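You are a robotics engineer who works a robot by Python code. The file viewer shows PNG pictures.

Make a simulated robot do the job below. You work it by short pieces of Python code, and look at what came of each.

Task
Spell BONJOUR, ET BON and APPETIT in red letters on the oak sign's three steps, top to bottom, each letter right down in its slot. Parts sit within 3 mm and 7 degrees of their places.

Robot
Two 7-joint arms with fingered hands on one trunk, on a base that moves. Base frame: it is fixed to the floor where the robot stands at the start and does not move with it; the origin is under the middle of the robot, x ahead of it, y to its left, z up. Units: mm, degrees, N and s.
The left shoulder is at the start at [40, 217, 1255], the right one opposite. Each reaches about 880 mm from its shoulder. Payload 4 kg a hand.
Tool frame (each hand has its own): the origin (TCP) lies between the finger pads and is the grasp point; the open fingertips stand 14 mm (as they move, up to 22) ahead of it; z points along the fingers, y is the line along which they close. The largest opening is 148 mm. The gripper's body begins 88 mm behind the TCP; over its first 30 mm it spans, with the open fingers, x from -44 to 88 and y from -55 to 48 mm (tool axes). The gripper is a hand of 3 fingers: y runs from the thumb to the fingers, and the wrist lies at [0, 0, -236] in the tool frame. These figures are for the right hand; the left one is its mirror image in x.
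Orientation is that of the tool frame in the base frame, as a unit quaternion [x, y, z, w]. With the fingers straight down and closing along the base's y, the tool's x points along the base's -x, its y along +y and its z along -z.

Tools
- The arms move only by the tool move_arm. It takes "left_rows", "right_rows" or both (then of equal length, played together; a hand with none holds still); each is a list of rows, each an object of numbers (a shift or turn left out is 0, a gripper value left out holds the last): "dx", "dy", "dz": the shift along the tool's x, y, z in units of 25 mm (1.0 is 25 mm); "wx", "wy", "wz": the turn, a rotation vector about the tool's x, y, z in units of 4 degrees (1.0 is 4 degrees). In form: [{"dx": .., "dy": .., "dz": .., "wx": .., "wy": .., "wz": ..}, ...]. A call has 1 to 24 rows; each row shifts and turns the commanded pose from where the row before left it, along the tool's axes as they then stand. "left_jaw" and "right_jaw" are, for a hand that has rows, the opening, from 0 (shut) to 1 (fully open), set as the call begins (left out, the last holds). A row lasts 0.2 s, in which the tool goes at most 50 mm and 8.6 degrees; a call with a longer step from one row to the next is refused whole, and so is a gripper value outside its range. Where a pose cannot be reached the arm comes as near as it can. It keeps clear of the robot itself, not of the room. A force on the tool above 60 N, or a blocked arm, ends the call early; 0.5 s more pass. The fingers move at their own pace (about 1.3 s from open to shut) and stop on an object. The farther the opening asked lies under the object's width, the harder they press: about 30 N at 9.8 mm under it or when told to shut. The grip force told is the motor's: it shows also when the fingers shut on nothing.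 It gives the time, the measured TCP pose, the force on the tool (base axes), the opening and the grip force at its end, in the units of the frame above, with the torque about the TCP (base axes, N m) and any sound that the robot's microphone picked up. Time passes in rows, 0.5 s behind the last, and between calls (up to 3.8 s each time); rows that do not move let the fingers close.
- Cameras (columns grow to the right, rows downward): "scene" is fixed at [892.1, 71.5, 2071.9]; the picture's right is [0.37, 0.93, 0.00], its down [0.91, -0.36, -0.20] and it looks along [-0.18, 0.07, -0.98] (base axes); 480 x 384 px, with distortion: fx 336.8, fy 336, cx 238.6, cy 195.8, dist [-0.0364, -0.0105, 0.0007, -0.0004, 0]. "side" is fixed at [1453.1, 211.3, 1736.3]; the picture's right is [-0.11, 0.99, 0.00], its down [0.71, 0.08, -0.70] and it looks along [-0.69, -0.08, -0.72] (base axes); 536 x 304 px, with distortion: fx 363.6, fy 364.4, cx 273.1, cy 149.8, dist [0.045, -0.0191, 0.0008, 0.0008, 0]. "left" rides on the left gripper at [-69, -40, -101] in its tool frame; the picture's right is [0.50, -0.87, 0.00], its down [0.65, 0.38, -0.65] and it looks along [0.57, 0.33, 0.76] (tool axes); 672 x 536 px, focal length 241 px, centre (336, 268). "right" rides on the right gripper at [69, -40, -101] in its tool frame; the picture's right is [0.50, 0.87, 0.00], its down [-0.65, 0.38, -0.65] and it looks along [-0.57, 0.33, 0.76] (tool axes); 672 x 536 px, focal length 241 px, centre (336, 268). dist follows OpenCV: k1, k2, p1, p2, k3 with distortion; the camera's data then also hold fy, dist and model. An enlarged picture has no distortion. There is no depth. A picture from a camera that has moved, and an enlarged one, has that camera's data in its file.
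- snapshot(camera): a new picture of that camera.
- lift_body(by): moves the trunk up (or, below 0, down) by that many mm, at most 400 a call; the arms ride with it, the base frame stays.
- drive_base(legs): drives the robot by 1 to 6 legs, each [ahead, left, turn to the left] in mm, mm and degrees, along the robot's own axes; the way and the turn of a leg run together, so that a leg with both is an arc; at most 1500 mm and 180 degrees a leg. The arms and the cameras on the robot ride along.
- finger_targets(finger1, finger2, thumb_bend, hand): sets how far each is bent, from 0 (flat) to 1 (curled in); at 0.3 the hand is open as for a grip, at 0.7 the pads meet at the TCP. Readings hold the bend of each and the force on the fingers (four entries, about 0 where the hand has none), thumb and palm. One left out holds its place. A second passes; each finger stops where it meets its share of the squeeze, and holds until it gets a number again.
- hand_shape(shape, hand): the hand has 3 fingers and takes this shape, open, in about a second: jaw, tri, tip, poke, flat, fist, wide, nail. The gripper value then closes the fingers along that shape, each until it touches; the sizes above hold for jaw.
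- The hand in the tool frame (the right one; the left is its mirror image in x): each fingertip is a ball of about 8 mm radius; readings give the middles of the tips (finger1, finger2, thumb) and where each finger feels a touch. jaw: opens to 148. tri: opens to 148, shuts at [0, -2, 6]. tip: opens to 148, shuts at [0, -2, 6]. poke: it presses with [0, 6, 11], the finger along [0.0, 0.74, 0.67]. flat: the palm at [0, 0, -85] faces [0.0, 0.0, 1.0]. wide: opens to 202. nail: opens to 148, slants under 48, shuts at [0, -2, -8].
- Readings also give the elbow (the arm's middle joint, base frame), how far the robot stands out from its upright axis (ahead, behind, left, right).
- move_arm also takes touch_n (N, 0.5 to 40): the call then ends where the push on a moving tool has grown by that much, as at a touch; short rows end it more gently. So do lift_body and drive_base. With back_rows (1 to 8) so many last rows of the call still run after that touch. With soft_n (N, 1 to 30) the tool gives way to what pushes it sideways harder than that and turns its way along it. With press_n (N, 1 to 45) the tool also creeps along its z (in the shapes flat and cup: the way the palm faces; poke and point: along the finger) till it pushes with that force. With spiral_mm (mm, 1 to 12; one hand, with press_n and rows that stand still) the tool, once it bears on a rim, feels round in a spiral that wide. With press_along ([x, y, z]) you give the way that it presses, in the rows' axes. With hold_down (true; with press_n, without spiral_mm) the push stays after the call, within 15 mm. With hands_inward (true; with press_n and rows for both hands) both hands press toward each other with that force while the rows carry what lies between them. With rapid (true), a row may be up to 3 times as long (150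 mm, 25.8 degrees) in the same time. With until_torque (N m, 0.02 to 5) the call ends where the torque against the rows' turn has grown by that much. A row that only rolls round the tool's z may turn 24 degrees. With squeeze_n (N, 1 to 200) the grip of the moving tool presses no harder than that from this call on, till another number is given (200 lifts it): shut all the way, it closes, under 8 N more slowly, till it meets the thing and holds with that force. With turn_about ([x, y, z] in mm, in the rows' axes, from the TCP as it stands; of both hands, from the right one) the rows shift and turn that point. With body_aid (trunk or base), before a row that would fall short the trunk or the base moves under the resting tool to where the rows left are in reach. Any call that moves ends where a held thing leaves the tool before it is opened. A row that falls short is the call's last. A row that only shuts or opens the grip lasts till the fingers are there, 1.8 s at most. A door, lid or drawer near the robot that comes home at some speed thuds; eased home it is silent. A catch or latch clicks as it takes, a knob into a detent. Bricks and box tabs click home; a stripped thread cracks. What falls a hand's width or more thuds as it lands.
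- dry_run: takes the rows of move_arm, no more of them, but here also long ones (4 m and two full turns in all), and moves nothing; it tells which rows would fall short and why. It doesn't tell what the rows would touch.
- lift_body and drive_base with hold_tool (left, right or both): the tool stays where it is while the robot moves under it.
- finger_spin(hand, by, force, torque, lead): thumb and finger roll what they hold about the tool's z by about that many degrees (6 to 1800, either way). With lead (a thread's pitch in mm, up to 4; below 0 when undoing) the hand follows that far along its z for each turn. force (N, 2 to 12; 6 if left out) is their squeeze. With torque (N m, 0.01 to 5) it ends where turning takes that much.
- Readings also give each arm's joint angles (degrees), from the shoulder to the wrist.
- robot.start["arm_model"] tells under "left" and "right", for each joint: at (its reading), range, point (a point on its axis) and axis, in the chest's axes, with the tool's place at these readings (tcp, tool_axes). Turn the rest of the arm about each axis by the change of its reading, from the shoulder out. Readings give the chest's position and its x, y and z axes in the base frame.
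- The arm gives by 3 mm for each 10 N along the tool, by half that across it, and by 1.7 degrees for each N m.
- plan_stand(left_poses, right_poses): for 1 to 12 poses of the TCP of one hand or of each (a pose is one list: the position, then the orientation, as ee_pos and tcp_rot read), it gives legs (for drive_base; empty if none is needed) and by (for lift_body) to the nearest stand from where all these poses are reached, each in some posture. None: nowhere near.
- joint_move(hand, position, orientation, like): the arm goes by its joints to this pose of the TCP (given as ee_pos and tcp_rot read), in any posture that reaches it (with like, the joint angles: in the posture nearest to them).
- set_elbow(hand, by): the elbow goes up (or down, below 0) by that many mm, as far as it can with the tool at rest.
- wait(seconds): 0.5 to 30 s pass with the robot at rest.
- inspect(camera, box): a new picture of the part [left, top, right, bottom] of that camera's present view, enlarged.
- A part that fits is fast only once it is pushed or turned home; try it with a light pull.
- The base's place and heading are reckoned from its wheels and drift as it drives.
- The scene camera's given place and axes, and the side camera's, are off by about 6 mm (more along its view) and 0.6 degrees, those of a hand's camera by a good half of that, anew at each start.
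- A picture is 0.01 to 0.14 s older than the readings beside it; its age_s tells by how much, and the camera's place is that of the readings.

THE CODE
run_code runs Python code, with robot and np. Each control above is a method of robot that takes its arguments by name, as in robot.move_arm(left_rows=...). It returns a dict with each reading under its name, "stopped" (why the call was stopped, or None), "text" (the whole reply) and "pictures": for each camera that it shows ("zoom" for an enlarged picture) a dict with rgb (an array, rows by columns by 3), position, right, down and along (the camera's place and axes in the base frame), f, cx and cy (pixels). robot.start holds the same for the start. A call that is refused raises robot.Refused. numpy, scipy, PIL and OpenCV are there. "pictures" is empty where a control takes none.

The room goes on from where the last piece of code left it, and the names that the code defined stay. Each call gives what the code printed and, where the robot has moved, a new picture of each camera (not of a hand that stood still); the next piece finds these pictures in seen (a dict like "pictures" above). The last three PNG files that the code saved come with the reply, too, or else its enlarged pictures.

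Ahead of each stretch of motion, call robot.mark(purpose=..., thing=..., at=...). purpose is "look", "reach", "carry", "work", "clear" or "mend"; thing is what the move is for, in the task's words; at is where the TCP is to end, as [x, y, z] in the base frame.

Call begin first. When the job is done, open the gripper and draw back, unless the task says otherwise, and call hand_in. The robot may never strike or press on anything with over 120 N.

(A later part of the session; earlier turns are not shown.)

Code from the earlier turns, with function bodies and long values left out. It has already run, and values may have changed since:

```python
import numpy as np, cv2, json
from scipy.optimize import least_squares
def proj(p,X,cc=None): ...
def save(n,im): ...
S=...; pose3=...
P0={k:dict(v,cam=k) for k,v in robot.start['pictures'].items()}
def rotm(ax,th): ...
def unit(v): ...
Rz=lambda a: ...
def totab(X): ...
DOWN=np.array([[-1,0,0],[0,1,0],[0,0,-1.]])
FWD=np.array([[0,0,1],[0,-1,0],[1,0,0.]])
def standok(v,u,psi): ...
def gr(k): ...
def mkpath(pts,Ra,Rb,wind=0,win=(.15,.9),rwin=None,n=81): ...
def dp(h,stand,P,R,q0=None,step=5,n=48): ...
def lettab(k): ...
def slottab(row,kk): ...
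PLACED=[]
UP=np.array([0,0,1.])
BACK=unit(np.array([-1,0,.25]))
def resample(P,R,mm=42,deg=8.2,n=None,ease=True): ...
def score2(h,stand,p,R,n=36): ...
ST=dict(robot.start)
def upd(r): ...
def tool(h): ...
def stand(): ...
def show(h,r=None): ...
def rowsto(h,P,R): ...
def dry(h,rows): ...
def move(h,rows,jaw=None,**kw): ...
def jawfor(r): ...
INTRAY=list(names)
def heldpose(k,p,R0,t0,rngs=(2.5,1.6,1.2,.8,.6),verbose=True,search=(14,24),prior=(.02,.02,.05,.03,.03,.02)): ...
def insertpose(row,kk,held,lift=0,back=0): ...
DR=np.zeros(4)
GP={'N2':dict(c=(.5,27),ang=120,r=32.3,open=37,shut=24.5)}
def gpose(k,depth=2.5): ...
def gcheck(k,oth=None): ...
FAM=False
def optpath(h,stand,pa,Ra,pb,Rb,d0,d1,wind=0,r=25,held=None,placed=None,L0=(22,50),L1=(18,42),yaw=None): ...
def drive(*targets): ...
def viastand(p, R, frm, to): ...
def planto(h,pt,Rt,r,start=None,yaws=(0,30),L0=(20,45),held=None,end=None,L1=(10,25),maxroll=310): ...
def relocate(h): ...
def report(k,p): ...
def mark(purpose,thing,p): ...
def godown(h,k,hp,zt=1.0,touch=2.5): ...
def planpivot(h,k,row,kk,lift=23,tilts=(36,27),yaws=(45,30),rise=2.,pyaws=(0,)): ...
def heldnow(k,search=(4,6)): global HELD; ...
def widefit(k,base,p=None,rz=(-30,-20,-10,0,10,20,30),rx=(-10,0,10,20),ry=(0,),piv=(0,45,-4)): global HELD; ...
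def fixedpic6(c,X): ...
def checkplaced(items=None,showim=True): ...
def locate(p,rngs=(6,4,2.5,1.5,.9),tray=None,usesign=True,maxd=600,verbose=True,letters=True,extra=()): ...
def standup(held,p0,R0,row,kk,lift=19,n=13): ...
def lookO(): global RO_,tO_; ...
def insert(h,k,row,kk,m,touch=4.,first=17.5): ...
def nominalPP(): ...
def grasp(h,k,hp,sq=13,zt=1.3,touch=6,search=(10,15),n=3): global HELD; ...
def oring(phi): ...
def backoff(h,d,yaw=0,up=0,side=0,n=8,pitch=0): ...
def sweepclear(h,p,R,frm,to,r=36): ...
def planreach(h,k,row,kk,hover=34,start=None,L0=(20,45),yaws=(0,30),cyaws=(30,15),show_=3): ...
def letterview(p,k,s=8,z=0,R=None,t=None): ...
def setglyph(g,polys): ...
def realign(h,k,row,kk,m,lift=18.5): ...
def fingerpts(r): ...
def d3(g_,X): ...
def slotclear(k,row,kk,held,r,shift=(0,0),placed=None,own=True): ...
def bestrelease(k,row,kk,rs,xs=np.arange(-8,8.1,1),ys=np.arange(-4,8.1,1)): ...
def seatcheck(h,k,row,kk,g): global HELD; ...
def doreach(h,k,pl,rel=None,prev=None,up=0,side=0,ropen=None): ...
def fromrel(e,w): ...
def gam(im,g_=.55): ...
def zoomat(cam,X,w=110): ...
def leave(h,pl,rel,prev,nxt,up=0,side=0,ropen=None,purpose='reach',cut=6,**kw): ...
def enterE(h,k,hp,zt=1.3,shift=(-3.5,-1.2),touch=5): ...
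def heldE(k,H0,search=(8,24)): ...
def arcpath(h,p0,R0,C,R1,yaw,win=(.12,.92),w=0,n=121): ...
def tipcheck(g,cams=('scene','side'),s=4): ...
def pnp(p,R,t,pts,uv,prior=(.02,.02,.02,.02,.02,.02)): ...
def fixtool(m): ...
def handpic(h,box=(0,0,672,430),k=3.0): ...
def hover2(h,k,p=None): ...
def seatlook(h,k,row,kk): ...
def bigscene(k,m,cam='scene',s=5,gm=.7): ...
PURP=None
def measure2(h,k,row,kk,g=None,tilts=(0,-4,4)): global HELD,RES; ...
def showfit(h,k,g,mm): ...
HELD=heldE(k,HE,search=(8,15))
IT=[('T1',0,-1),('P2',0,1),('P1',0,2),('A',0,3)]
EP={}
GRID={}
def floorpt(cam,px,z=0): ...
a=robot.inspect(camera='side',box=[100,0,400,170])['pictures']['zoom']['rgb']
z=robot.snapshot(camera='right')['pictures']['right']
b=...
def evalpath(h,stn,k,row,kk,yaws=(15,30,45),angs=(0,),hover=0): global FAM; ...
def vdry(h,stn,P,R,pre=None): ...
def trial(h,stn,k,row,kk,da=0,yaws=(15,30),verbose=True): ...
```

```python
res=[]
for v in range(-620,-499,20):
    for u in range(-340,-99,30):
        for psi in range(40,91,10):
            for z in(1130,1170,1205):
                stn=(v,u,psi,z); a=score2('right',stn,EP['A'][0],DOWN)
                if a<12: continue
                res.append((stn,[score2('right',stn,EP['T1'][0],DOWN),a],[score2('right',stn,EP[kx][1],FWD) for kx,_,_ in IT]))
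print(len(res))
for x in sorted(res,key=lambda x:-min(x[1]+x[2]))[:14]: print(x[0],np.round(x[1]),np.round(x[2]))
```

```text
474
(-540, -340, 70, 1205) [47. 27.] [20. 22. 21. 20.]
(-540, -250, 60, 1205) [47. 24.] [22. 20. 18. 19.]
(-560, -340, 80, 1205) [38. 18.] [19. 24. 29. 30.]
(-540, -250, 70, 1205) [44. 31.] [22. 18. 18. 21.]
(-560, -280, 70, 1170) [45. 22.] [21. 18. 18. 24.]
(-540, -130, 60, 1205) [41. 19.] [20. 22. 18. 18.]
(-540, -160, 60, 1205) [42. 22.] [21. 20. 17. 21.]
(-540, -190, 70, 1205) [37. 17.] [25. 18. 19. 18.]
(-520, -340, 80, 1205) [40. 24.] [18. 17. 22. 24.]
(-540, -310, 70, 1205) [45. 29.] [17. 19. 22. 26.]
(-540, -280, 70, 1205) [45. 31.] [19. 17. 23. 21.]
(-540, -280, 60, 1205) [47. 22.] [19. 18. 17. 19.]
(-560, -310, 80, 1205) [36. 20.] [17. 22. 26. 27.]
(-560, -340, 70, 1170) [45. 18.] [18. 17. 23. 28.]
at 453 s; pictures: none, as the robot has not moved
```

```python
Qs=(-545,-280,70,1204)
for v,u in((-460,-300),(-440,-300),(-420,-300),(-440,-340),(-420,-340),(-440,-280)): print(v,u,[round(score2('right',(v,u,70,1204),EP[kx][0]+[0,0,z],DOWN)) for kx in('P2','P1') for z in(0,45)])
evalpath('right',Qs,'T1',0,-1,angs=(0,240),yaws=(15,30)); evalpath('right',Qs,'A',0,3,angs=(0,240),yaws=(15,30))
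sv={kx:pose3[kx].copy() for kx in('P1','P2')}
for kx,dv,kk_ in(('P2',100,1),('P1',125,2)):
    pose3[kx]=sv[kx]-np.r_[(Rz(S[2])@[dv,-20,0])[:2],0]; evalpath('right',Qs,kx,0,kk_,angs=(0,240),yaws=(15,30)); pose3[kx]=sv[kx]
```

```text
-460 -300 [23, 26, -99, -99]
-440 -300 [20, 29, -99, 10]
-420 -300 [31, 37, 21, 28]
-440 -340 [36, 29, -99, -99]
-420 -340 [33, 39, 19, 26]
-440 -280 [20, 29, -99, 11]
(-545, -280, 70, 1204)
    T1
    (9986, 'ang 0 yaw 30 roll -47 m 4 j 35', [16.0, 101.0, -67.0, 84.0, 126.0, -50.0, -74.0], [8.0, 31.0, -37.0, 108.0, -6.0, -143.0, -39.0], [-141.0, -318.0, 890.0])
    (12525, 'ang 240 yaw 30 roll -47 m 0 j 32', [146.0, 119.0, -137.0, 84.0, 102.0, -112.0, -171.0], [8.0, 31.0, -37.0, 108.0, -6.0, -143.0, -159.0], [-141.0, -318.0, 890.0])
(-545, -280, 70, 1204)
    A
    (9109, 'ang 0 yaw 15 roll -195 m 9 j 25', [27.0, 81.0, -47.0, 43.0, 122.0, -84.0, 67.0], [73.0, 15.0, -129.0, 63.0, 87.0, -146.0, 19.0], [-145.0, -29.0, 1083.0])
    (9178, 'ang 240 yaw 15 roll -195 m 10 j 25', [14.0, 77.0, -20.0, 43.0, 112.0, -92.0, -50.0], [73.0, 15.0, -129.0, 63.0, 87.0, -146.0, -101.0], [-145.0, -29.0, 1083.0])
(-545, -280, 70, 1204)
    P2
(-545, -280, 70, 1204)
    P1
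    (9952, 'ang 18 yaw 30 roll -10 m 0 j 34', [45.0, 80.0, -71.0, 36.0, 130.0, -82.0, -106.0], [30.0, 19.0, -45.0, 76.0, -7.0, -132.0, -21.0], [-170.0, -169.0, 911.0])
    (10138, 'ang 18 yaw 15 roll -10 m 4 j 26', [77.0, 79.0, -124.0, 36.0, 150.0, -73.0, -113.0], [77.0, 17.0, -140.0, 76.0, 102.0, -152.0, 55.0], [-131.0, -30.0, 1102.0])
at 453 s; pictures: none, as the robot has not moved
```

```python
def evalq(h,stn,k,row,kk,yaws=(15,30),angs=(0,),shift=None):
    global FAM
    out=[]; g0=dict(GP[k])
    for da in angs:
        GP[k]=dict(g0,ang=g0['ang']+da); pt,Rt=gpose(k); Ra,ta=lettab(k); Rb,tb=slottab(row,kk); pa=ta+Ra@pt+(0 if shift is None else np.array(shift)); pb=tb+Rb@pt+[0,0,4]; r0=mkpath([pa,pb],Ra@Rt,Rb@Rt,0,n=2)[2]
        for w in(-1,0,1):
            if abs(r0+360*w)>290: continue
            for yw in yaws:
                pl=optpath(h,stn,pa,Ra@Rt,pb,Rb@Rt,UP,BACK,w,r=GP[k]['r'],held=(pt,Rt),yaw=yw); FAM=True; d=dp(h,stn,pl['P'],pl['R'],step=15); FAM=False
                if d: out.append((round(d['cost']),'a%d y%d r%d m%d j%d q7 %d>%d Ez%d'%(g0['ang']+da,yw,pl['roll'],d['m'],d['jump'],d['q'][0,6],d['q'][-1,6],d['E'][-1,2])))
    GP[k]=g0; return min(out) if out else None
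for stn in((-565,-194,43,1204),(-545,-200,50,1204),(-525,-200,55,1204),(-545,-150,52,1204),(-520,-180,48,1204)):
    dv=-400-stn[0]; print(stn,'\n  T1',evalq('right',stn,'T1',0,-1),'\n  A',evalq('right',stn,'A',0,3),'\n  P2',evalq('right',stn,'P2',0,1,shift=(-dv,80,30)),'\n  P1',evalq('right',stn,'P1',0,2,shift=(-dv-20,60,30)))
```

```text
(-565, -194, 43, 1204) 
  T1 (3201, 'a0 y30 r-47 m18 j25 q7 -65>-41 Ez911') 
  A None 
  P2 (7196, 'a15 y30 r-270 m12 j20 q7 157>-2 Ez962') 
  P1 (5344, 'a18 y30 r-10 m13 j18 q7 -93>8 Ez997')
(-545, -200, 50, 1204) 
  T1 (5050, 'a0 y30 r-47 m14 j30 q7 -57>-42 Ez896') 
  A None 
  P2 (10935, 'a15 y30 r-270 m0 j27 q7 169>-21 Ez910') 
  P1 (6096, 'a18 y30 r-10 m11 j30 q7 -85>-3 Ez947')
(-525, -200, 55, 1204) 
  T1 (8704, 'a0 y30 r-47 m7 j36 q7 -65>-44 Ez883') 
  A (8954, 'a0 y15 r-195 m6 j21 q7 70>30 Ez1100') 
  P2 (16809, 'a15 y30 r-270 m0 j34 q7 168>-23 Ez893') 
  P1 (12267, 'a18 y30 r-10 m2 j50 q7 -84>-13 Ez914')
(-545, -150, 52, 1204) 
  T1 (13189, 'a0 y15 r-47 m5 j47 q7 -70>-48 Ez889') 
  A (13666, 'a0 y30 r-195 m1 j33 q7 50>-28 Ez935') 
  P2 (12521, 'a15 y30 r-270 m3 j32 q7 166>-26 Ez892') 
  P1 (7008, 'a18 y30 r-10 m11 j37 q7 -89>-25 Ez895')
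(-520, -180, 48, 1204) 
  T1 (6974, 'a0 y30 r-47 m8 j32 q7 -55>-37 Ez894') 
  A (10021, 'a0 y30 r-195 m5 j29 q7 68>-13 Ez970') 
  P2 (12035, 'a15 y30 r-270 m0 j36 q7 169>-27 Ez891') 
  P1 (8265, 'a18 y30 r-10 m3 j39 q7 -92>-7 Ez927')
at 453 s; pictures: none, as the robot has not moved
```

```python
Qs=(-565,-194,43,1204)
for kx in('P2','P1','A'):
    c=[(score2('right',(v,u,43,1204),EP[kx][0],DOWN),v,u) for v in range(-530,-369,10) for u in range(-300,-179,20) if standok(v,u,43)]
    c=sorted([(np.hypot(v-Qs[0],u-Qs[1]),round(s_),v,u) for s_,v,u in c if s_>=24])[:4]; print(kx,c)
print(evalq('right',Qs,'P2',0,1,angs=(240,),shift=(-145,60,40)),evalq('right',Qs,'P1',0,2,angs=(240,),shift=(-180,40,40)),evalq('right',Qs,'P1',0,2,angs=(0,),shift=(-180,40,40)))
for a in(0,240): print(evalq('right',Qs,'A',0,3,angs=(a,),shift=(-60,20,40)))
```

```text
P2 [(np.float64(155.11608556174951), 28, -410, -200), (np.float64(155.63097378092831), 27, -410, -180), (np.float64(157.16551784663199), 29, -410, -220), (np.float64(161.68178623456632), 29, -410, -240)]
P1 [(np.float64(195.0922858546693), 27, -370, -200), (np.float64(195.5019181491578), 27, -370, -180), (np.float64(196.72569735548024), 26, -370, -220), (np.float64(200.35218990567586), 25, -370, -240)]
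A [(np.float64(65.27633568147036), 29, -500, -200), (np.float64(66.49060083951716), 29, -500, -180), (np.float64(70.00714249274856), 28, -500, -220), (np.float64(75.23961722390672), 35, -490, -200)]
(5369, 'a255 y30 r-270 m17 j20 q7 41>-122 Ez962') (46385, 'a258 y30 r-10 m0 j336 q7 145>-111 Ez997') (5417, 'a18 y30 r-10 m13 j19 q7 -95>8 Ez997')
(5202, 'a0 y15 r-195 m15 j18 q7 76>0 Ez1067')
(5119, 'a240 y15 r-195 m15 j18 q7 -43>-120 Ez1067')
at 453 s; pictures: none, as the robot has not moved
```

```python
GP['P2']['ang']=255; GP['A']['ang']=240; N2=(-410,-200,43,1204)
print({a:b.round(1).tolist() for a,b in slotclear('E2',0,0,HELD,31.,(0,0)).items()})
cur=stand(); BO={}
for d,yw,pt_ in(((-150,60,80),-15,0),((-150,20,80),-25,0),((-130,100,80),-10,0),((-130,60,90),-25,0),((-170,0,80),-35,0)):
    P,R=backoff('left',np.array(d,float),yaw=yw,n=9,pitch=pt_); dd=dp('left',cur,P,R,q0=np.array(ST['left_joint angles']),step=1); pe,Re=viastand(P[-1],R[-1],N2,cur)
    print(d,yw,None if dd is None else (round(dd['m']),dd['q'][-1].round()),dry('left',rowsto('left',P,R)),sweepclear('left',P[-1],R[-1],cur,N2),pe.round()); BO[d]=(P,R)
k='P2'; row,kk=0,1; pt,Rt=gpose(k); Ra,ta=lettab(k); ph=ta+Ra@pt+[0,0,42]; pq,Rq=viastand(ph,Ra@Rt,cur,N2); print(pq.round(),sweepclear('right',pq,Rq,cur,N2,31))
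plr=planto('right',pq,Rq,31,start=unit(tool('right')[1][:,2]),yaws=(0,20),L0=(5,12),L1=(5,12))
```

```text
{'own': [1.1, 6.5, 2.7], 'step': [12.8, 68.5, 9.2]}
(-150, 60, 80) -15 (-19, array([  22.,   27.,  -77.,  132.,   -4., -154., -167.])) None min clear 127, nearest v -410, stand ok True [-251.  221.  958.]
(-150, 20, 80) -25 (-15, array([  35.,   30.,  -91.,  132.,   10., -159., -153.])) None min clear 126, nearest v -410, stand ok True [-211.  218.  958.]
(-130, 100, 80) -10 (-19, array([  18.,   31.,  -73.,  135.,   -4., -156., -165.])) None min clear 126, nearest v -410, stand ok True [-290.  244.  958.]
(-130, 60, 90) -25 (-16, array([  30.,   37.,  -86.,  138.,   -2., -146., -165.])) None min clear 129, nearest v -410, stand ok True [-250.  241.  968.]
(-170, 0, 80) -35 (-19, array([  40.,   31.,  -98.,  134.,    3., -147., -159.])) None min clear 127, nearest v -410, stand ok True [-193.  197.  958.]
[-700. -594.  861.] min clear 24, nearest v -410, stand ok True
cost 6440 yaw 0 roll 166 len 451 m -4 jump 11 viol -321 [  44.   54.   -9.   48.   87. -124.   43.] dry: None
at 453 s; pictures: scene, side
```

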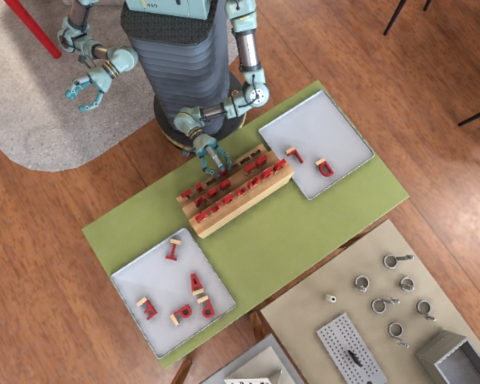

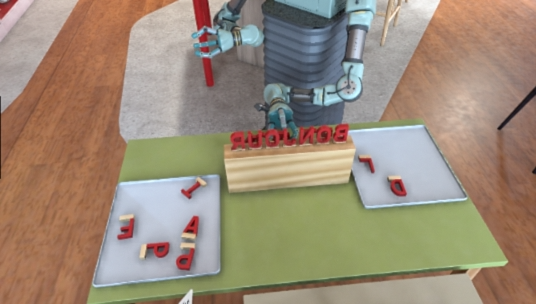

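```python
p0,R0=tool('left'); LP_={}
for rz in(0,-40,40):
    Rp=Rz(rz)@rotm(np.array([0,1.,0]),np.radians(90))@R0; pp=np.array([-70.,330,930]); print(rz); pl_=planto('left',pp,Rp,31,yaws=(20,),L1=(5,10))
    if pl_ is not None: LP_[rz]=pl_; print(len(resample(pl_['P'],pl_['R'])[0]),sweepclear('left',pp,Rp,cur,N2),viastand(pp,Rp,N2,cur)[0].round(),viastand(pp,Rp,Qs,cur)[0].round())
print(len(resample(plr['P'],plr['R'])[0]))
```

```text
0
cost 10811 yaw 20 roll 2 len 384 m 3 jump 14 viol 5 [  -9.   64.   21.  132.  144. -156. -159.] dry: None
16 min clear 93, nearest v -410, stand ok True [-515.  304.  930.] [-670.  310.  930.]
-40
cost 39839 yaw 20 roll 41 len 384 m 1 jump 299 viol 5 [ 16. 100. -34. 133. 109. -85. 125.] dry: row 11, 12, 13, 14, 15, 16 (row 11: joint 3, 7 at its end (1 is at the shoulder); short by 22.0 mm and 5.0 degrees; another posture of the arm reaches the last pose; with body_aid the robot looks for a place from which the rows are in reach)
40
cost 5248 yaw 20 roll -37 len 385 m 15 jump 11 viol 5 [ -15.   70.   22.  131.  133. -139. -132.] dry: None
17 min clear 92, nearest v -410, stand ok True [-515.  304.  930.] [-670.  310.  930.]
25
at 453 s; pictures: scene, side
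```

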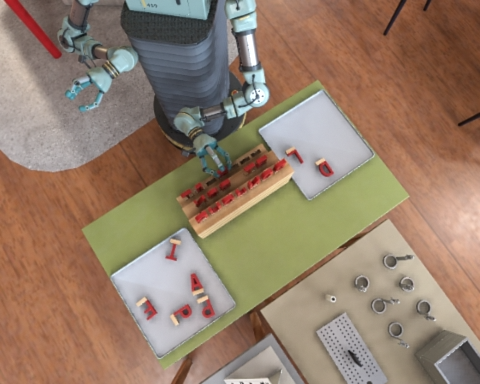

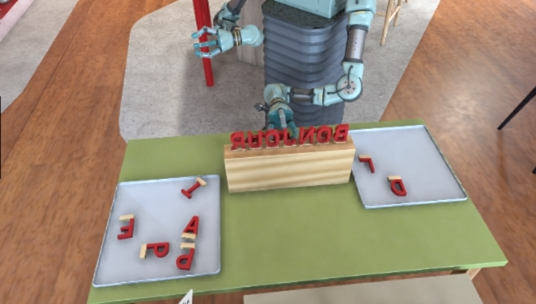

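```python
pl_=LP_[40]; PL_,RL_=resample(pl_['P'],pl_['R'],n=22); p0,R0=tool('left'); PL_=np.vstack([[p0,p0],PL_]); RL_=np.concatenate([[R0,R0],RL_]); rl=rowsto('left',PL_,RL_)
PR_,RR_=resample(plr['P'],plr['R']); rr=rowsto('right',PR_,RR_); print(len(rl),len(rr),(PL_[:8]-p0).round())
c=6; mark('clear','letter E',PL_[c-1]); r=move('left',rl[:c],jawfor(31.5)); print(r['stopped'])
if not r['stopped']:
    rl2=rl[c:]+[{}]*(len(rr)-len(rl)+c); mark('reach','letter P',pq)
    for a,b in((0,13),(13,len(rr))):
        r=upd(robot.move_arm(left_rows=rl2[a:b],right_rows=rr[a:b],right_jaw=jawfor(GP[k]['open'])))
        if r['stopped']: break
    show('left',r); show('right'); print((tool('right')[0]-pq).round(1))
checkplaced(); nominalPP()
```

```text
24 25 [[  0.   0.   0.]
 [  0.   0.   0.]
 [-10.   0.   0.]
 [-28.   1.   1.]
 [-41.   4.   4.]
 [-46.   8.   8.]
 [-49.  12.  11.]
 [-51.  18.  14.]]
None
left t 462.6 stop None p [-70.3 329.5 929.1] z [-0.01  0.01 -1.  ] F [0.0, -0.4, -0.7] gap 47.3 grip 0.1 ff [0.0, 0.0, 0.0, 0.1, 0.1, 0.0] 
   tips [[-26.1, 16.4, 6.4], [27.3, 15.3, 6.3], [-0.5, -30.8, 5.8]] r [30.8 31.3 30.8] q [  19.  100.  -36.  133.  111.  -86. -155.] elb [-138.  586. 1260.]
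    left joints allow a turn about the tool's z of : [20.0, -340.0]
    right joints allow a turn about the tool's z of : [130.0, -210.0]
right t 462.6 stop None p [-700.1 -592.7  861.8] z [-0. -0. -1.] F [0.1, -0.6, -0.2] gap 45.5 grip 0.0 ff [0.0, 0.1, 0.0, 0.0, 0.0, 0.0] 
   tips [[26.1, 15.5, 6.1], [-26.9, 15.3, 5.1], [-0.3, -30.1, 6.6]] r [30.4 30.9 30.1] q [  43.   56.   -9.   50.   89. -125.   44.] elb [-769. -322. 1069.]
[0.3 0.9 0.5]
placed E2 [-2.8  1.6  1.9] [ 0.7  1.4 -0.6] [118] 0.07
at 463 s; pictures: scene, right, left, side, c.png
```

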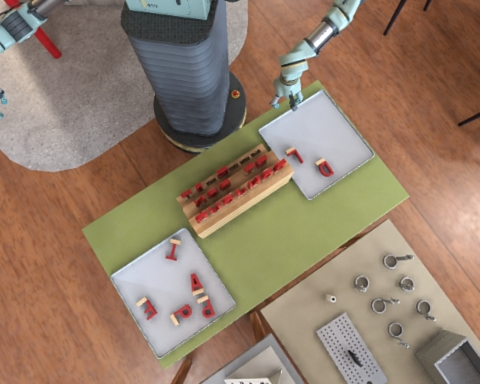

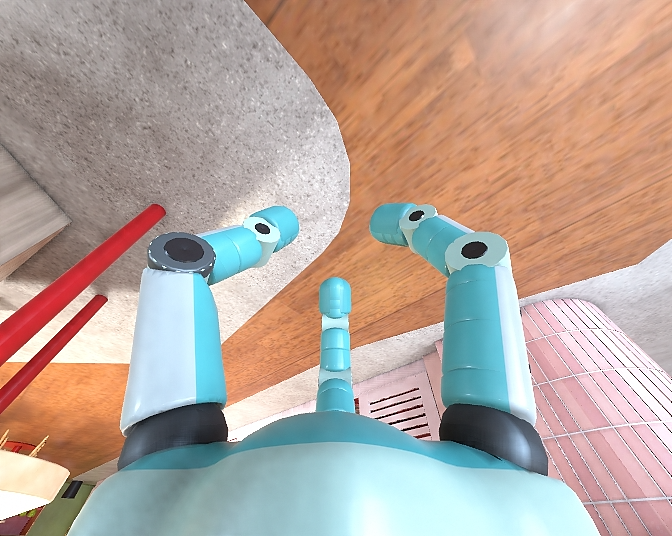

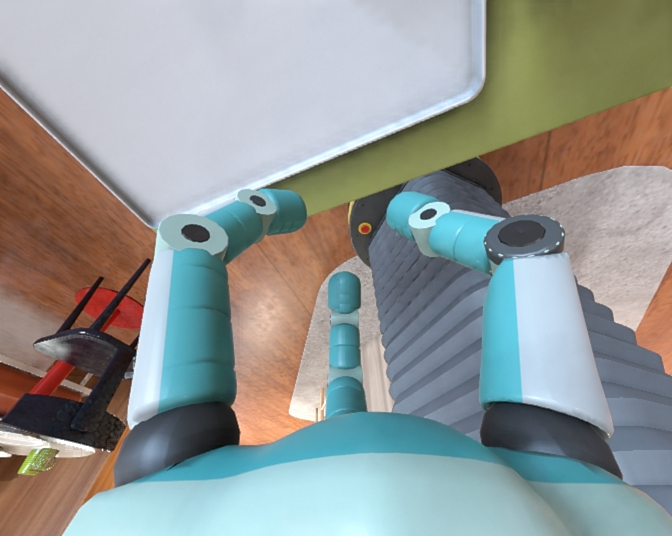

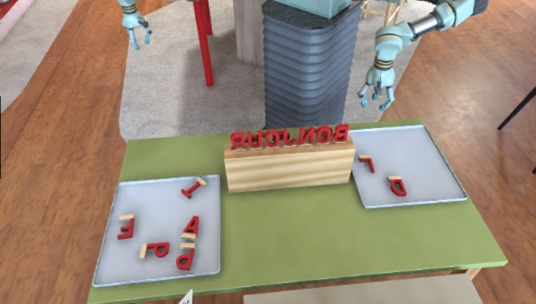

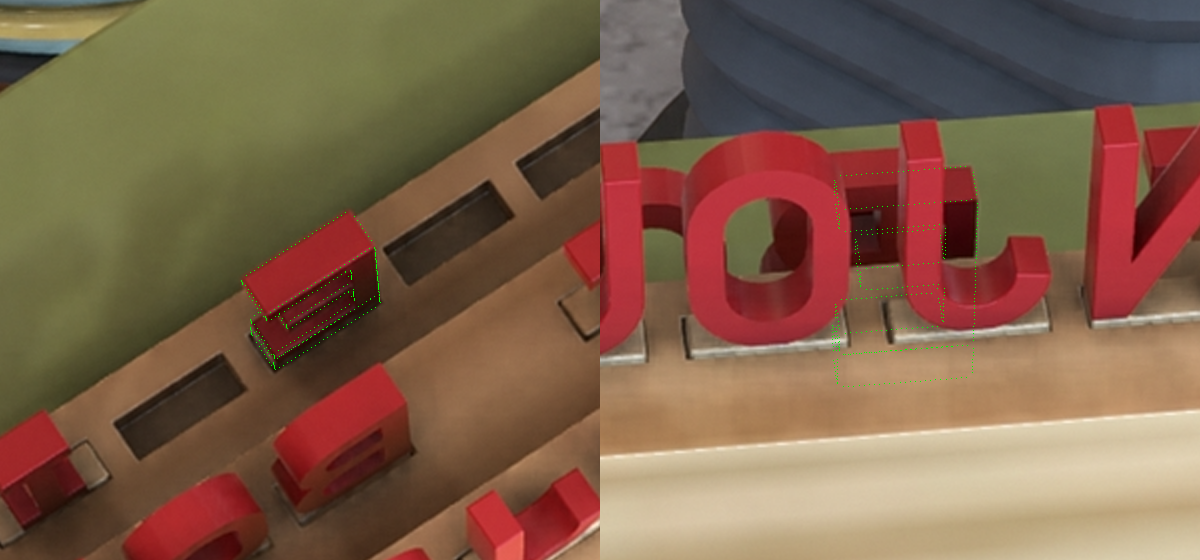

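```python
h='right'; YAW=30; print(sweepclear('right',*tool('right'),stand(),N2,31),sweepclear('left',*tool('left'),stand(),N2,31))
mark('reach','letter P',ph); r=drive(N2[:3]); show(h,r); p=relocate(h); hp=hover2(h,k,p); print(stand())
```

```text
min clear 24, nearest v -410, stand ok True min clear 91, nearest v -410, stand ok True
legs [[171.0, -441.0, 86.0]] -> [-413.2 -204.1   42.9 1204.4] None
right t 466.8 stop None p [ 361.4 -391.3  861.6] z [ 0.   -0.01 -1.  ] F [-0.3, 0.0, 0.6] gap 45.5 grip 0.1 ff [0.1, 0.0, 0.1, 0.1, 0.1, 0.0] 
   tips [[26.1, 15.5, 6.1], [-26.9, 15.3, 5.1], [-0.3, -30.1, 6.6]] r [30.4 30.9 30.1] q [  43.   55.   -9.   50.   89. -125.   44.] elb [  87. -442. 1069.]
    cut short : leg 1
coarse (np.float64(3.992595139116574), 0.6, array([0., 4., 0.]), np.float64(1.4437730099303974)) 299
drift [ 3.13  3.95  0.   -0.46] nz [ 0. -0. -0. -0.  0.  0.]
locate [-0.46 -0.9   1.45  0.07 -0.08 -0.04] med 0.121 [('P1', 287), ('A', 136), ('P2', 217), ('F', 142)] 0
drift [ 2.97  3.73  0.   -0.49] nz [ 0.15 -1.01  1.36  0.07 -0.06 -0.06]
locate [-0.11 -1.19  1.27  0.    0.    0.  ] med 0.119 [('P1', 292), ('A', 132), ('P2', 217), ('F', 144)] 0
letter refit [219] [-0.3 -0.1  0. ] 0.06
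true-read [ 1.36 -0.42 -2.11] [ 0.05  0.   -0.1 ]
P2 at [ 365.2 -426.9  816.8] heading 89.4 tips in letter [[3.8, 59.2, 36.5], [17.1, 7.9, 37.7], [-33.6, 22.1, 36.0]] tcp [-4.6 30.1 42.7]
(np.float64(-412.96328799716446), np.float64(-200.71544144241702), np.float64(42.32265803207104), np.float64(1204.4))
at 467 s; pictures: scene, right, left, side, a.png
```

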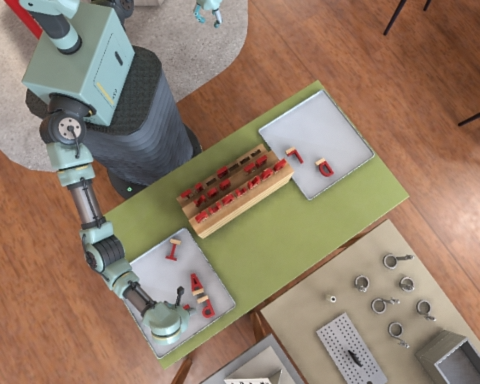

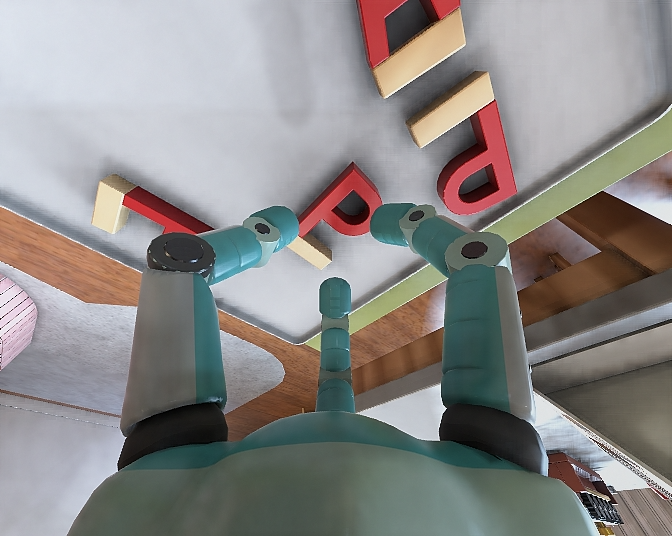

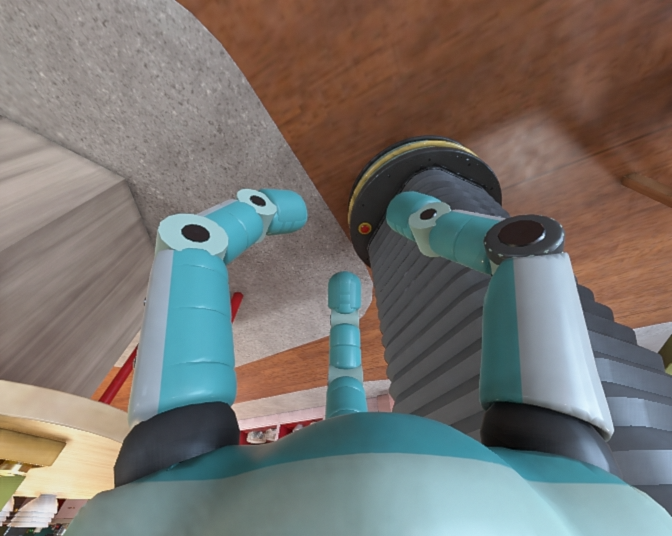

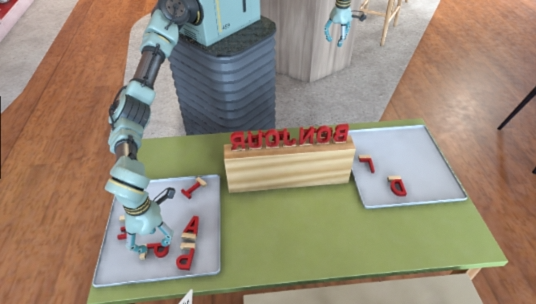

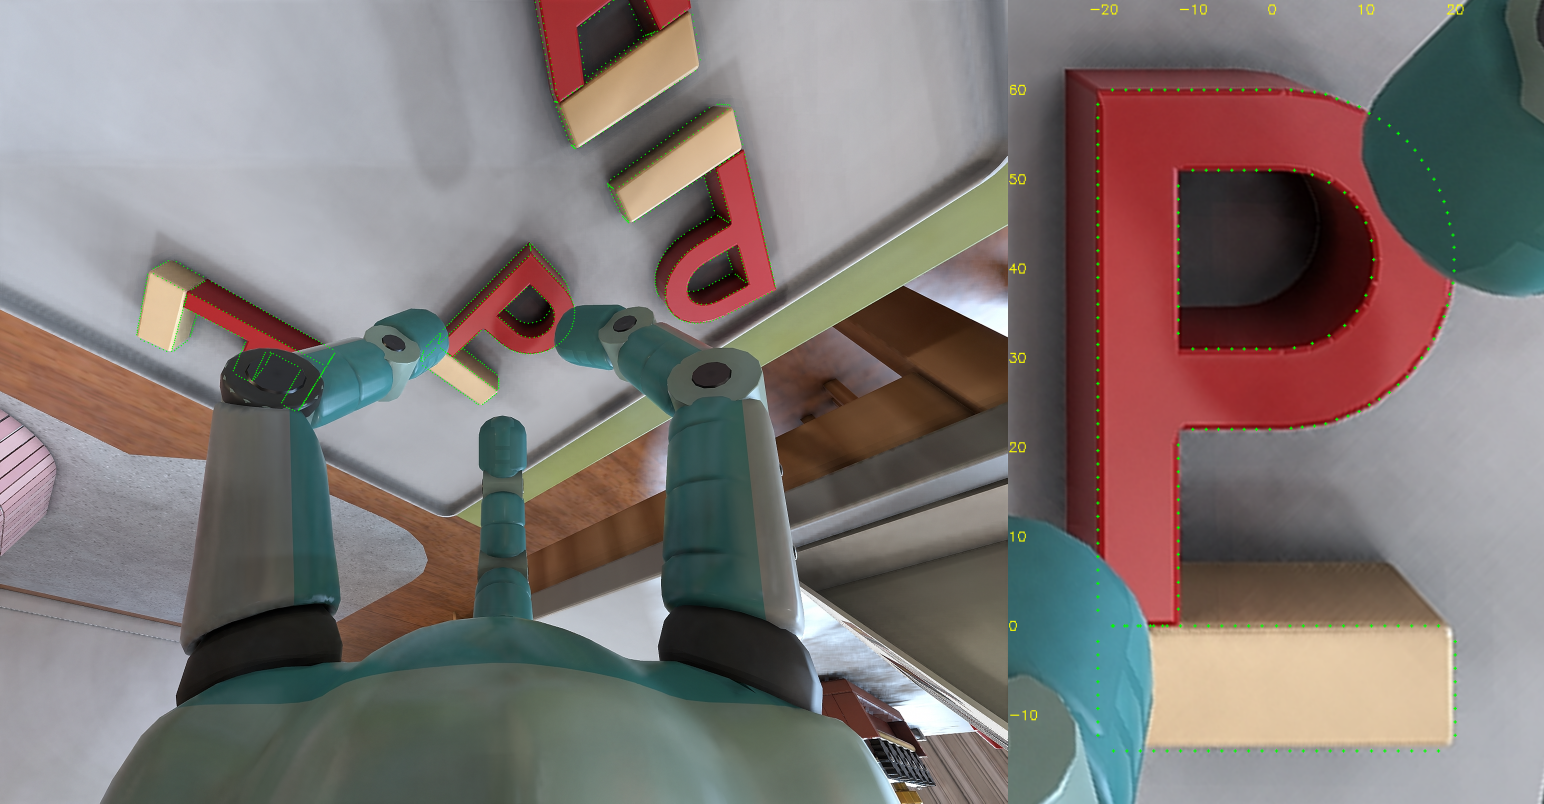

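```python
import inspect as _i
print(h,k,row,kk,YAW,PURP,stand())
print(PLACED, INTRAY if 'INTRAY' in globals() else None)
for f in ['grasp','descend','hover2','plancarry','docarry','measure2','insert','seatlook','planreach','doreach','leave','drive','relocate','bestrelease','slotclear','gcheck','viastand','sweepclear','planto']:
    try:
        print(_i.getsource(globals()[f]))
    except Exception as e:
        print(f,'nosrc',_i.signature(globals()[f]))
```

```text
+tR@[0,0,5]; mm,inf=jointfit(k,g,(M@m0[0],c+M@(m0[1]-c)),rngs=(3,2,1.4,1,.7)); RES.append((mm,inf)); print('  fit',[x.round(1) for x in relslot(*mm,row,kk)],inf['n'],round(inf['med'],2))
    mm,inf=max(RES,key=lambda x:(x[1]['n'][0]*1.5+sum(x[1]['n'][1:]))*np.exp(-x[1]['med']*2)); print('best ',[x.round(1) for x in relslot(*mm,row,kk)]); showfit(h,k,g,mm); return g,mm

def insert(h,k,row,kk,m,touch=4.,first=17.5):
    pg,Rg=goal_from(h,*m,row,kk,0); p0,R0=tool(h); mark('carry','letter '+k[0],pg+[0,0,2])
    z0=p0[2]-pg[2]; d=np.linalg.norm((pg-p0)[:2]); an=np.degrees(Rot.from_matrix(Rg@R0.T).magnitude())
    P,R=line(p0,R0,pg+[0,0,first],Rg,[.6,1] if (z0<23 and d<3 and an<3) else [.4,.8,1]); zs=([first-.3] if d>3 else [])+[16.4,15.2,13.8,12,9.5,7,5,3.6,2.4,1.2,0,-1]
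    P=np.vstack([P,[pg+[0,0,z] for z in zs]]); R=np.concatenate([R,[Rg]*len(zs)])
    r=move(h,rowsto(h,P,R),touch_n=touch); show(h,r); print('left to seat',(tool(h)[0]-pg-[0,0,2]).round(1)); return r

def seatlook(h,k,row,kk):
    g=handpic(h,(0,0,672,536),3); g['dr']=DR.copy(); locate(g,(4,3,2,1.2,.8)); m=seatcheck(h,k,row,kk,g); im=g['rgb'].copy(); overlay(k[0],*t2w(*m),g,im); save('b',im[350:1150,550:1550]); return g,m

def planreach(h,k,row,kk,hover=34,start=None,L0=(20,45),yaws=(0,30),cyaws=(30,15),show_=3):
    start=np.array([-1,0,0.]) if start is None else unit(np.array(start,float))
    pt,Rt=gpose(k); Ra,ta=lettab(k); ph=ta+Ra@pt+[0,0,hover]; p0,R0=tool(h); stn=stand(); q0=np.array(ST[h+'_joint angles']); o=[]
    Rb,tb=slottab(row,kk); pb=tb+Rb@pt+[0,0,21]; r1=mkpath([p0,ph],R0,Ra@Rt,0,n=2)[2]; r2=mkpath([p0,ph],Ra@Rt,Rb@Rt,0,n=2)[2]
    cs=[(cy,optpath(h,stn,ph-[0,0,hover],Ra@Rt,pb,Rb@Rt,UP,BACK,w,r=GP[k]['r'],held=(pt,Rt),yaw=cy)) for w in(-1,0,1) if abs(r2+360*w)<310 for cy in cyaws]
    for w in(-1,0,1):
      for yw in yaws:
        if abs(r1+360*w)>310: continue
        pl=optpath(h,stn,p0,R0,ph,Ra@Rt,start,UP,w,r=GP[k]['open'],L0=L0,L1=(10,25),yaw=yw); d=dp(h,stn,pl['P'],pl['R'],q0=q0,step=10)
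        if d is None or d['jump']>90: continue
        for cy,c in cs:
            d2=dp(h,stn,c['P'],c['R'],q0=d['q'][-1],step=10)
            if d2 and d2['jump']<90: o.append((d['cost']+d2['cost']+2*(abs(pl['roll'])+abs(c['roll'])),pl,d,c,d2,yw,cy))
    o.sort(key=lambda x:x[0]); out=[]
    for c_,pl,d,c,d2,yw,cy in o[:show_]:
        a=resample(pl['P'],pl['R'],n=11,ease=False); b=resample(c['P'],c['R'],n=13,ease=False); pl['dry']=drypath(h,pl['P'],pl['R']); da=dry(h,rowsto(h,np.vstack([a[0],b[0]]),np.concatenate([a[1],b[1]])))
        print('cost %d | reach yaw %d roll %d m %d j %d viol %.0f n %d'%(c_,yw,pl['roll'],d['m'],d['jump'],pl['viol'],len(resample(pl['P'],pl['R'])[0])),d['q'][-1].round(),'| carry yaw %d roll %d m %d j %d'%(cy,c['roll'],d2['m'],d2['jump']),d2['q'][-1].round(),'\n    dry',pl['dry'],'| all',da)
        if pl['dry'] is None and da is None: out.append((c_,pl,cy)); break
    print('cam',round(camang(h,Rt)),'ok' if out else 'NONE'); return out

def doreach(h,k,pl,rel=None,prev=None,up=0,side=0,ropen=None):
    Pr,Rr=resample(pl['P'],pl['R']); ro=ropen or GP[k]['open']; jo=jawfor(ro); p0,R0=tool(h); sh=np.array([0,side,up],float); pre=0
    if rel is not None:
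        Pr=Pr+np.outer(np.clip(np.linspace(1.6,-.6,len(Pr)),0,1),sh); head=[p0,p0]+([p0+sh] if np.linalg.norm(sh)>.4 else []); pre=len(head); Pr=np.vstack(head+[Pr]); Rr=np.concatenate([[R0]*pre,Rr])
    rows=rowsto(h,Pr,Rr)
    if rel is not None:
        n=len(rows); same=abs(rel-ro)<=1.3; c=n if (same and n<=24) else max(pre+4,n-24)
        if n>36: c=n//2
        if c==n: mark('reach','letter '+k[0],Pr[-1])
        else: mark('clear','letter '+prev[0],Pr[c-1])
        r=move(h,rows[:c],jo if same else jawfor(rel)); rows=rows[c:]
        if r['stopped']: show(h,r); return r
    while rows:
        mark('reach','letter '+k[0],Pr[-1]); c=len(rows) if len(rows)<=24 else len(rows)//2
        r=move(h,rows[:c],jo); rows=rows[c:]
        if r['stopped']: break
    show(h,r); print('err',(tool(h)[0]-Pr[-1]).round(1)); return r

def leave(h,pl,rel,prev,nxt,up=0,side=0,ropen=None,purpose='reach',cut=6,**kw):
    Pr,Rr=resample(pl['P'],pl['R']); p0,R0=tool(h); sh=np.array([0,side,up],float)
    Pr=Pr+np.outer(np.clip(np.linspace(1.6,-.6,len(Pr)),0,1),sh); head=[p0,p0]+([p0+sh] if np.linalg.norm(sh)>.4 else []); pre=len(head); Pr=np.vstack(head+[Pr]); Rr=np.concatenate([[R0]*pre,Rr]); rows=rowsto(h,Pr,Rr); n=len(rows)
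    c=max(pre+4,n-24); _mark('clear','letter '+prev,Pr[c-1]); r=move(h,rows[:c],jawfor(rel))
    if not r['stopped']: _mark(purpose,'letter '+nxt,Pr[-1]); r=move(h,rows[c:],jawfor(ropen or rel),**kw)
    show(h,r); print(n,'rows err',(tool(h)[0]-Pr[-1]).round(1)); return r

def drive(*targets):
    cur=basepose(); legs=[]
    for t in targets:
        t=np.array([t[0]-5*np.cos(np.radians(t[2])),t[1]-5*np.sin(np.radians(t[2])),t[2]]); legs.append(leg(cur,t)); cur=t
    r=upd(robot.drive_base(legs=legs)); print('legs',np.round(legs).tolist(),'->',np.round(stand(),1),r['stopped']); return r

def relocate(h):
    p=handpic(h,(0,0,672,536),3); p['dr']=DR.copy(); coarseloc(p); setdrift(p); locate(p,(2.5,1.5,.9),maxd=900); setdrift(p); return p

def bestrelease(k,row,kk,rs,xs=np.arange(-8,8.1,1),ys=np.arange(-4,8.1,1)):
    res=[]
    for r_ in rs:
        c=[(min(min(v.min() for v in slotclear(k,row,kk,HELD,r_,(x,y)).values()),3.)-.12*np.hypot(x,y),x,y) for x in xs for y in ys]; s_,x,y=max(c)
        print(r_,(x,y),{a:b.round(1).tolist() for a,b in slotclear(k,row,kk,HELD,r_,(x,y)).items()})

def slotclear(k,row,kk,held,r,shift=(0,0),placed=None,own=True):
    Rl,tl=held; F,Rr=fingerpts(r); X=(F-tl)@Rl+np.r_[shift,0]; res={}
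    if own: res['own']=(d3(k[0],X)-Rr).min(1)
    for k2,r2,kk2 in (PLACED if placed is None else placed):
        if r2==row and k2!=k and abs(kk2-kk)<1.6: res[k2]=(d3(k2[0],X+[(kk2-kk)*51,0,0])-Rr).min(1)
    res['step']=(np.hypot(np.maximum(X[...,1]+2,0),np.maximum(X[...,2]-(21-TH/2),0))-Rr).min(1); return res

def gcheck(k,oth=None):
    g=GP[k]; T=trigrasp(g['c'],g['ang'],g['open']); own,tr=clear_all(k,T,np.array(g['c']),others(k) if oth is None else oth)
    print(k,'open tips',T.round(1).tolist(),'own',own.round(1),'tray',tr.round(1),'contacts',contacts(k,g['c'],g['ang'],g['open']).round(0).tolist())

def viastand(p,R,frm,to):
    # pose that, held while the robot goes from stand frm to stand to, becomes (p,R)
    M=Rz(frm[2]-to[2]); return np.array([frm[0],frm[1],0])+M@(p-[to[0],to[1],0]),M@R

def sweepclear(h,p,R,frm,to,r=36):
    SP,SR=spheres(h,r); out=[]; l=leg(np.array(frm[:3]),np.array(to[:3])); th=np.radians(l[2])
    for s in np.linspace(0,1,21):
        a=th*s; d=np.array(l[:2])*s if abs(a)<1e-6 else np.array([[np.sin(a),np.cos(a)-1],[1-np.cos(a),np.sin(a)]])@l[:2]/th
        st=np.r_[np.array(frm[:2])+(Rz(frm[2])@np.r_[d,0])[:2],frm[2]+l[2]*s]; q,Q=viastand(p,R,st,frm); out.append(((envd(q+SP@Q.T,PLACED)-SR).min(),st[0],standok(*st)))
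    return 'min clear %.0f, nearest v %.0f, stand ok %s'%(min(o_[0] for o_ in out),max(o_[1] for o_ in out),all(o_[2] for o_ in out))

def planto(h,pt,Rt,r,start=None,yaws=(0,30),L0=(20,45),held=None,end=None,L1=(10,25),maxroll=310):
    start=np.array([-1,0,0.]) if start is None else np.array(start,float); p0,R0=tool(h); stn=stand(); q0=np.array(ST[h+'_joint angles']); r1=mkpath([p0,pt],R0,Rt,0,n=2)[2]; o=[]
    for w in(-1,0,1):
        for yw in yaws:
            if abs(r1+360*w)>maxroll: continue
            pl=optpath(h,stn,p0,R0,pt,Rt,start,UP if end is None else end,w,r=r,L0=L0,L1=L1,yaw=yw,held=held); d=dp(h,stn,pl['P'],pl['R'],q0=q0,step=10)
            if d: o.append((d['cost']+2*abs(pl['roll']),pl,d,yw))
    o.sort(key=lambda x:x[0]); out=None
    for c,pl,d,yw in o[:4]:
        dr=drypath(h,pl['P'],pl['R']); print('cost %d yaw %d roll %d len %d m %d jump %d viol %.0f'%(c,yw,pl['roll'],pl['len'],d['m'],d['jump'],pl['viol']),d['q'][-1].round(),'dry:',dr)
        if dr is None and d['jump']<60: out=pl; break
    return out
at 467 s; pictures: none, as the robot has not moved
```

```python
print(h,k,row,kk,YAW,PURP,stand())
print(PLACED, INTRAY)
```

```text
right P2 0 1 30 None (np.float64(-412.96328799716446), np.float64(-200.71544144241702), np.float64(42.32265803207104), np.float64(1204.4))
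[('B2', 2, 3), ('N2', 2, 1), ('J', 2, 0), ('O3', 2, 2), ('R', 2, -3), ('U', 2, -2), ('O1', 2, -1), ('B1', 1, -0.5), ('N1', 1, -2.5), ('T2', 1, 1.5), ('O2', 1, -1.5), ('E1', 1, 2.5), ('T3', 0, -3), ('I', 0, -2), ('E2', 0, 0)] ['P1', 'A', 'P2', 'F', 'T1', 'D', 'L']
at 467 s; pictures: none, as the robot has not moved
```

```python
gcheck('P2'); r=grasp(h,k,hp,14,zt=1.3)
```

```text
P2 open tips [[-30.2, 32.7], [7.2, 70.1], [20.9, 19.0]] own [2.2 2.6 2.7] tray [42. 13. 42.] contacts [[-26.0, 34.0, 26.0, 15.0], [6.0, 66.0, 26.0, 4.0], [18.0, 22.0, 26.0, 4.0]]
err above [ 1.9 -1.7  2.4]
right t 469.3 stop None p [ 362.5 -384.1  818. ] z [-0.    0.01 -1.  ] F [0.4, 0.0, 1.2] gap 45.5 grip 0.1 ff [0.6, 0.9, 0.1, 0.0, 0.0, 0.0] 
   tips [[26.1, 15.5, 6.1], [-26.9, 15.3, 5.1], [-0.3, -30.1, 6.6]] r [30.4 30.9 30.1] q [  43.   52.  -10.   44.   82. -115.   36.] elb [  84. -430. 1059.]
    right_touch : [[23.2, 18.7, 15.0], [-26.8, 12.7, 14.6], None]
    right joints allow a turn about the tool's z of : [140.0, -200.0]
err [-1.1  1.8 -2.2]
right t 470.4 stop None p [ 363.1 -384.1  818.4] z [-0.    0.01 -1.  ] F [-0.1, -0.1, 0.4] gap 38.5 grip 14.2 ff [11.0, 12.4, 0.0, 0.0, 10.6, 0.0] 
   tips [[23.0, 12.1, 5.3], [-22.4, 12.1, 4.4], [-0.2, -24.7, 5.5]] r [26.  25.5 24.7] q [  43.   52.  -10.   44.   82. -115.   36.] elb [  88. -426. 1055.]
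    left_mean force : [0.1, -0.24, 0.03]
    right_mean force : [0.17, -0.07, 1.33]
    right_touch : [[16.9, 10.0, 4.5], [-17.0, 9.4, 5.0], [-0.7, -18.6, 4.7]]
    right joints allow a turn about the tool's z of : [140.0, -200.0]
TCP above face -0.5
held n [208] med 0.05 tips in letter [[6.5, 67.0, -6.6], [16.3, 22.7, -5.3], [-24.4, 36.4, -6.4]] sdf [7.5 5.  4.4] turn [ 0.6 -0.2  2.5]
at 470 s; pictures: scene, right, side, b.png
```

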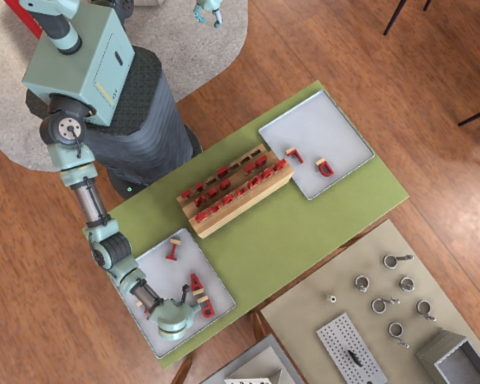

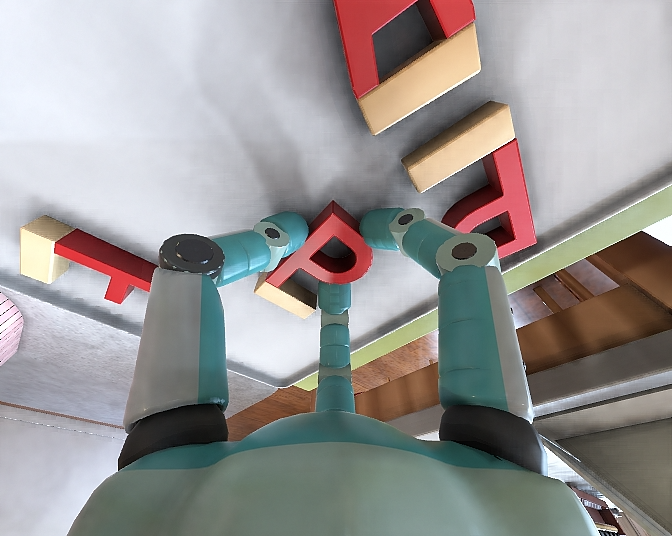

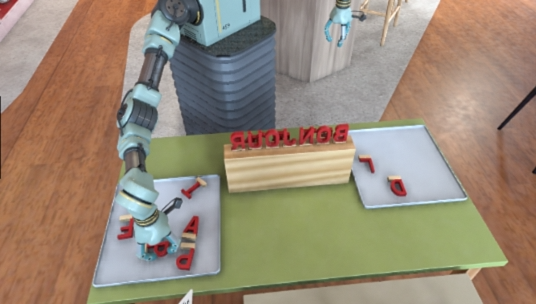

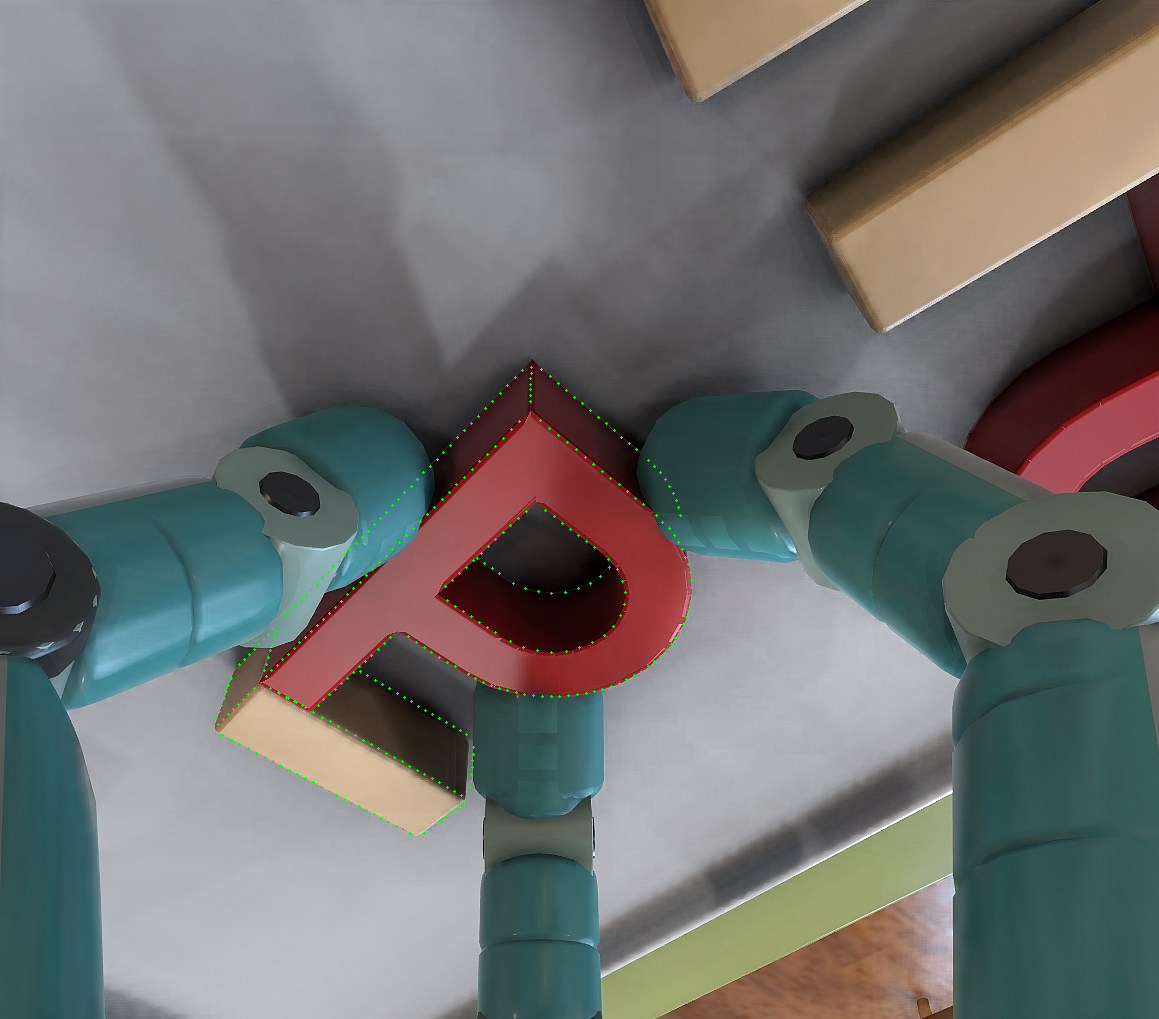

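```python
p0,R0=tool(h); Qs=(-565,-194,43,1204); cur=stand()
print(sweepclear(h,p0+[0,0,42],R0,cur,Qs,r=27))
print(viastand(p0+[0,0,42],R0,Qs,cur)[0].round(), {k_:pose3[k_].round(1) for k_ in INTRAY})
print(dry(h,rowsto(h,np.array([p0+[0,0,z] for z in (5,14,28,42)]),[R0]*4)))
```

```text
min clear 23, nearest v -411, stand ok True
[ 211. -368.  860.] {'P1': array([966.2, -89.9, -88.1]), 'A': array([921.7, -95.5,  86.8]), 'P2': array([ 986.9, -200.8,   11.7]), 'F': array([ 893.8, -294.2,  -73.5]), 'T1': array([ 735.4, -114.8, -125.2]), 'D': array([651.8, 516.3, -80. ]), 'L': array([567.6, 426.8, -82.1])}
None
at 470 s; pictures: scene, side
```

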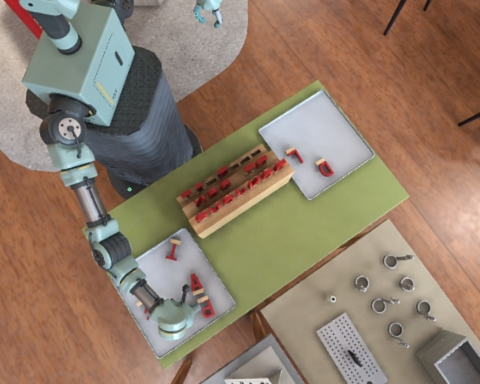

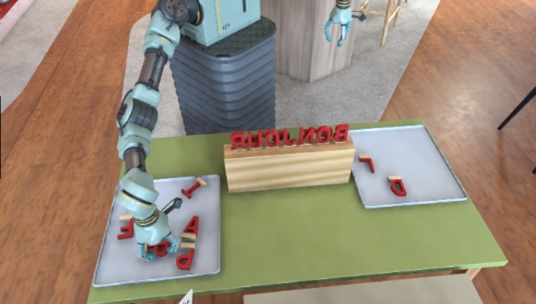

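```python
mark('carry','letter P',insertpose(row,kk,HELD,lift=2)[0])
r=move(h,rowsto(h,np.array([p0+[0,0,z] for z in (5,14,28,42)]),[R0]*4)); show(h,r)
g=handpic(h,(200,110,490,365),4); g['dr']=DR.copy(); Rl,tl,im=heldpose(k,g,*HELD,search=(3,4),prior=(.03,.03,.3,.25,.25,.03)); print((tl-HELD[1]).round(1)); save('b',im)
```

```text
right t 471.8 stop None p [ 361.3 -383.9  859.6] z [-0.    0.01 -1.  ] F [0.4, -0.3, 0.5] gap 38.0 grip 14.1 ff [11.1, 12.1, 0.0, 0.0, 10.3, 0.0] 
   tips [[21.4, 12.8, 4.9], [-22.4, 12.1, 4.4], [-0.2, -23.7, 5.4]] r [24.9 25.5 23.7] q [  44.   54.   -9.   50.   89. -125.   44.] elb [  86. -437. 1069.]
    right_touch : [[16.4, 9.8, 5.4], [-16.9, 10.0, 5.0], [-1.2, -19.4, 4.5]]
    right joints allow a turn about the tool's z of : [130.0, -210.0]
held n [195] med 0.07 tips in letter [[7.5, 65.5, -6.5], [16.4, 22.6, -5.4], [-23.4, 36.4, -6.4]] sdf [6.3 5.1 3.4] turn [ 0.2 -0.1 -0.2]
[ 0.1 -0.2 -0. ]
at 472 s; pictures: scene, right, side, b.png
```

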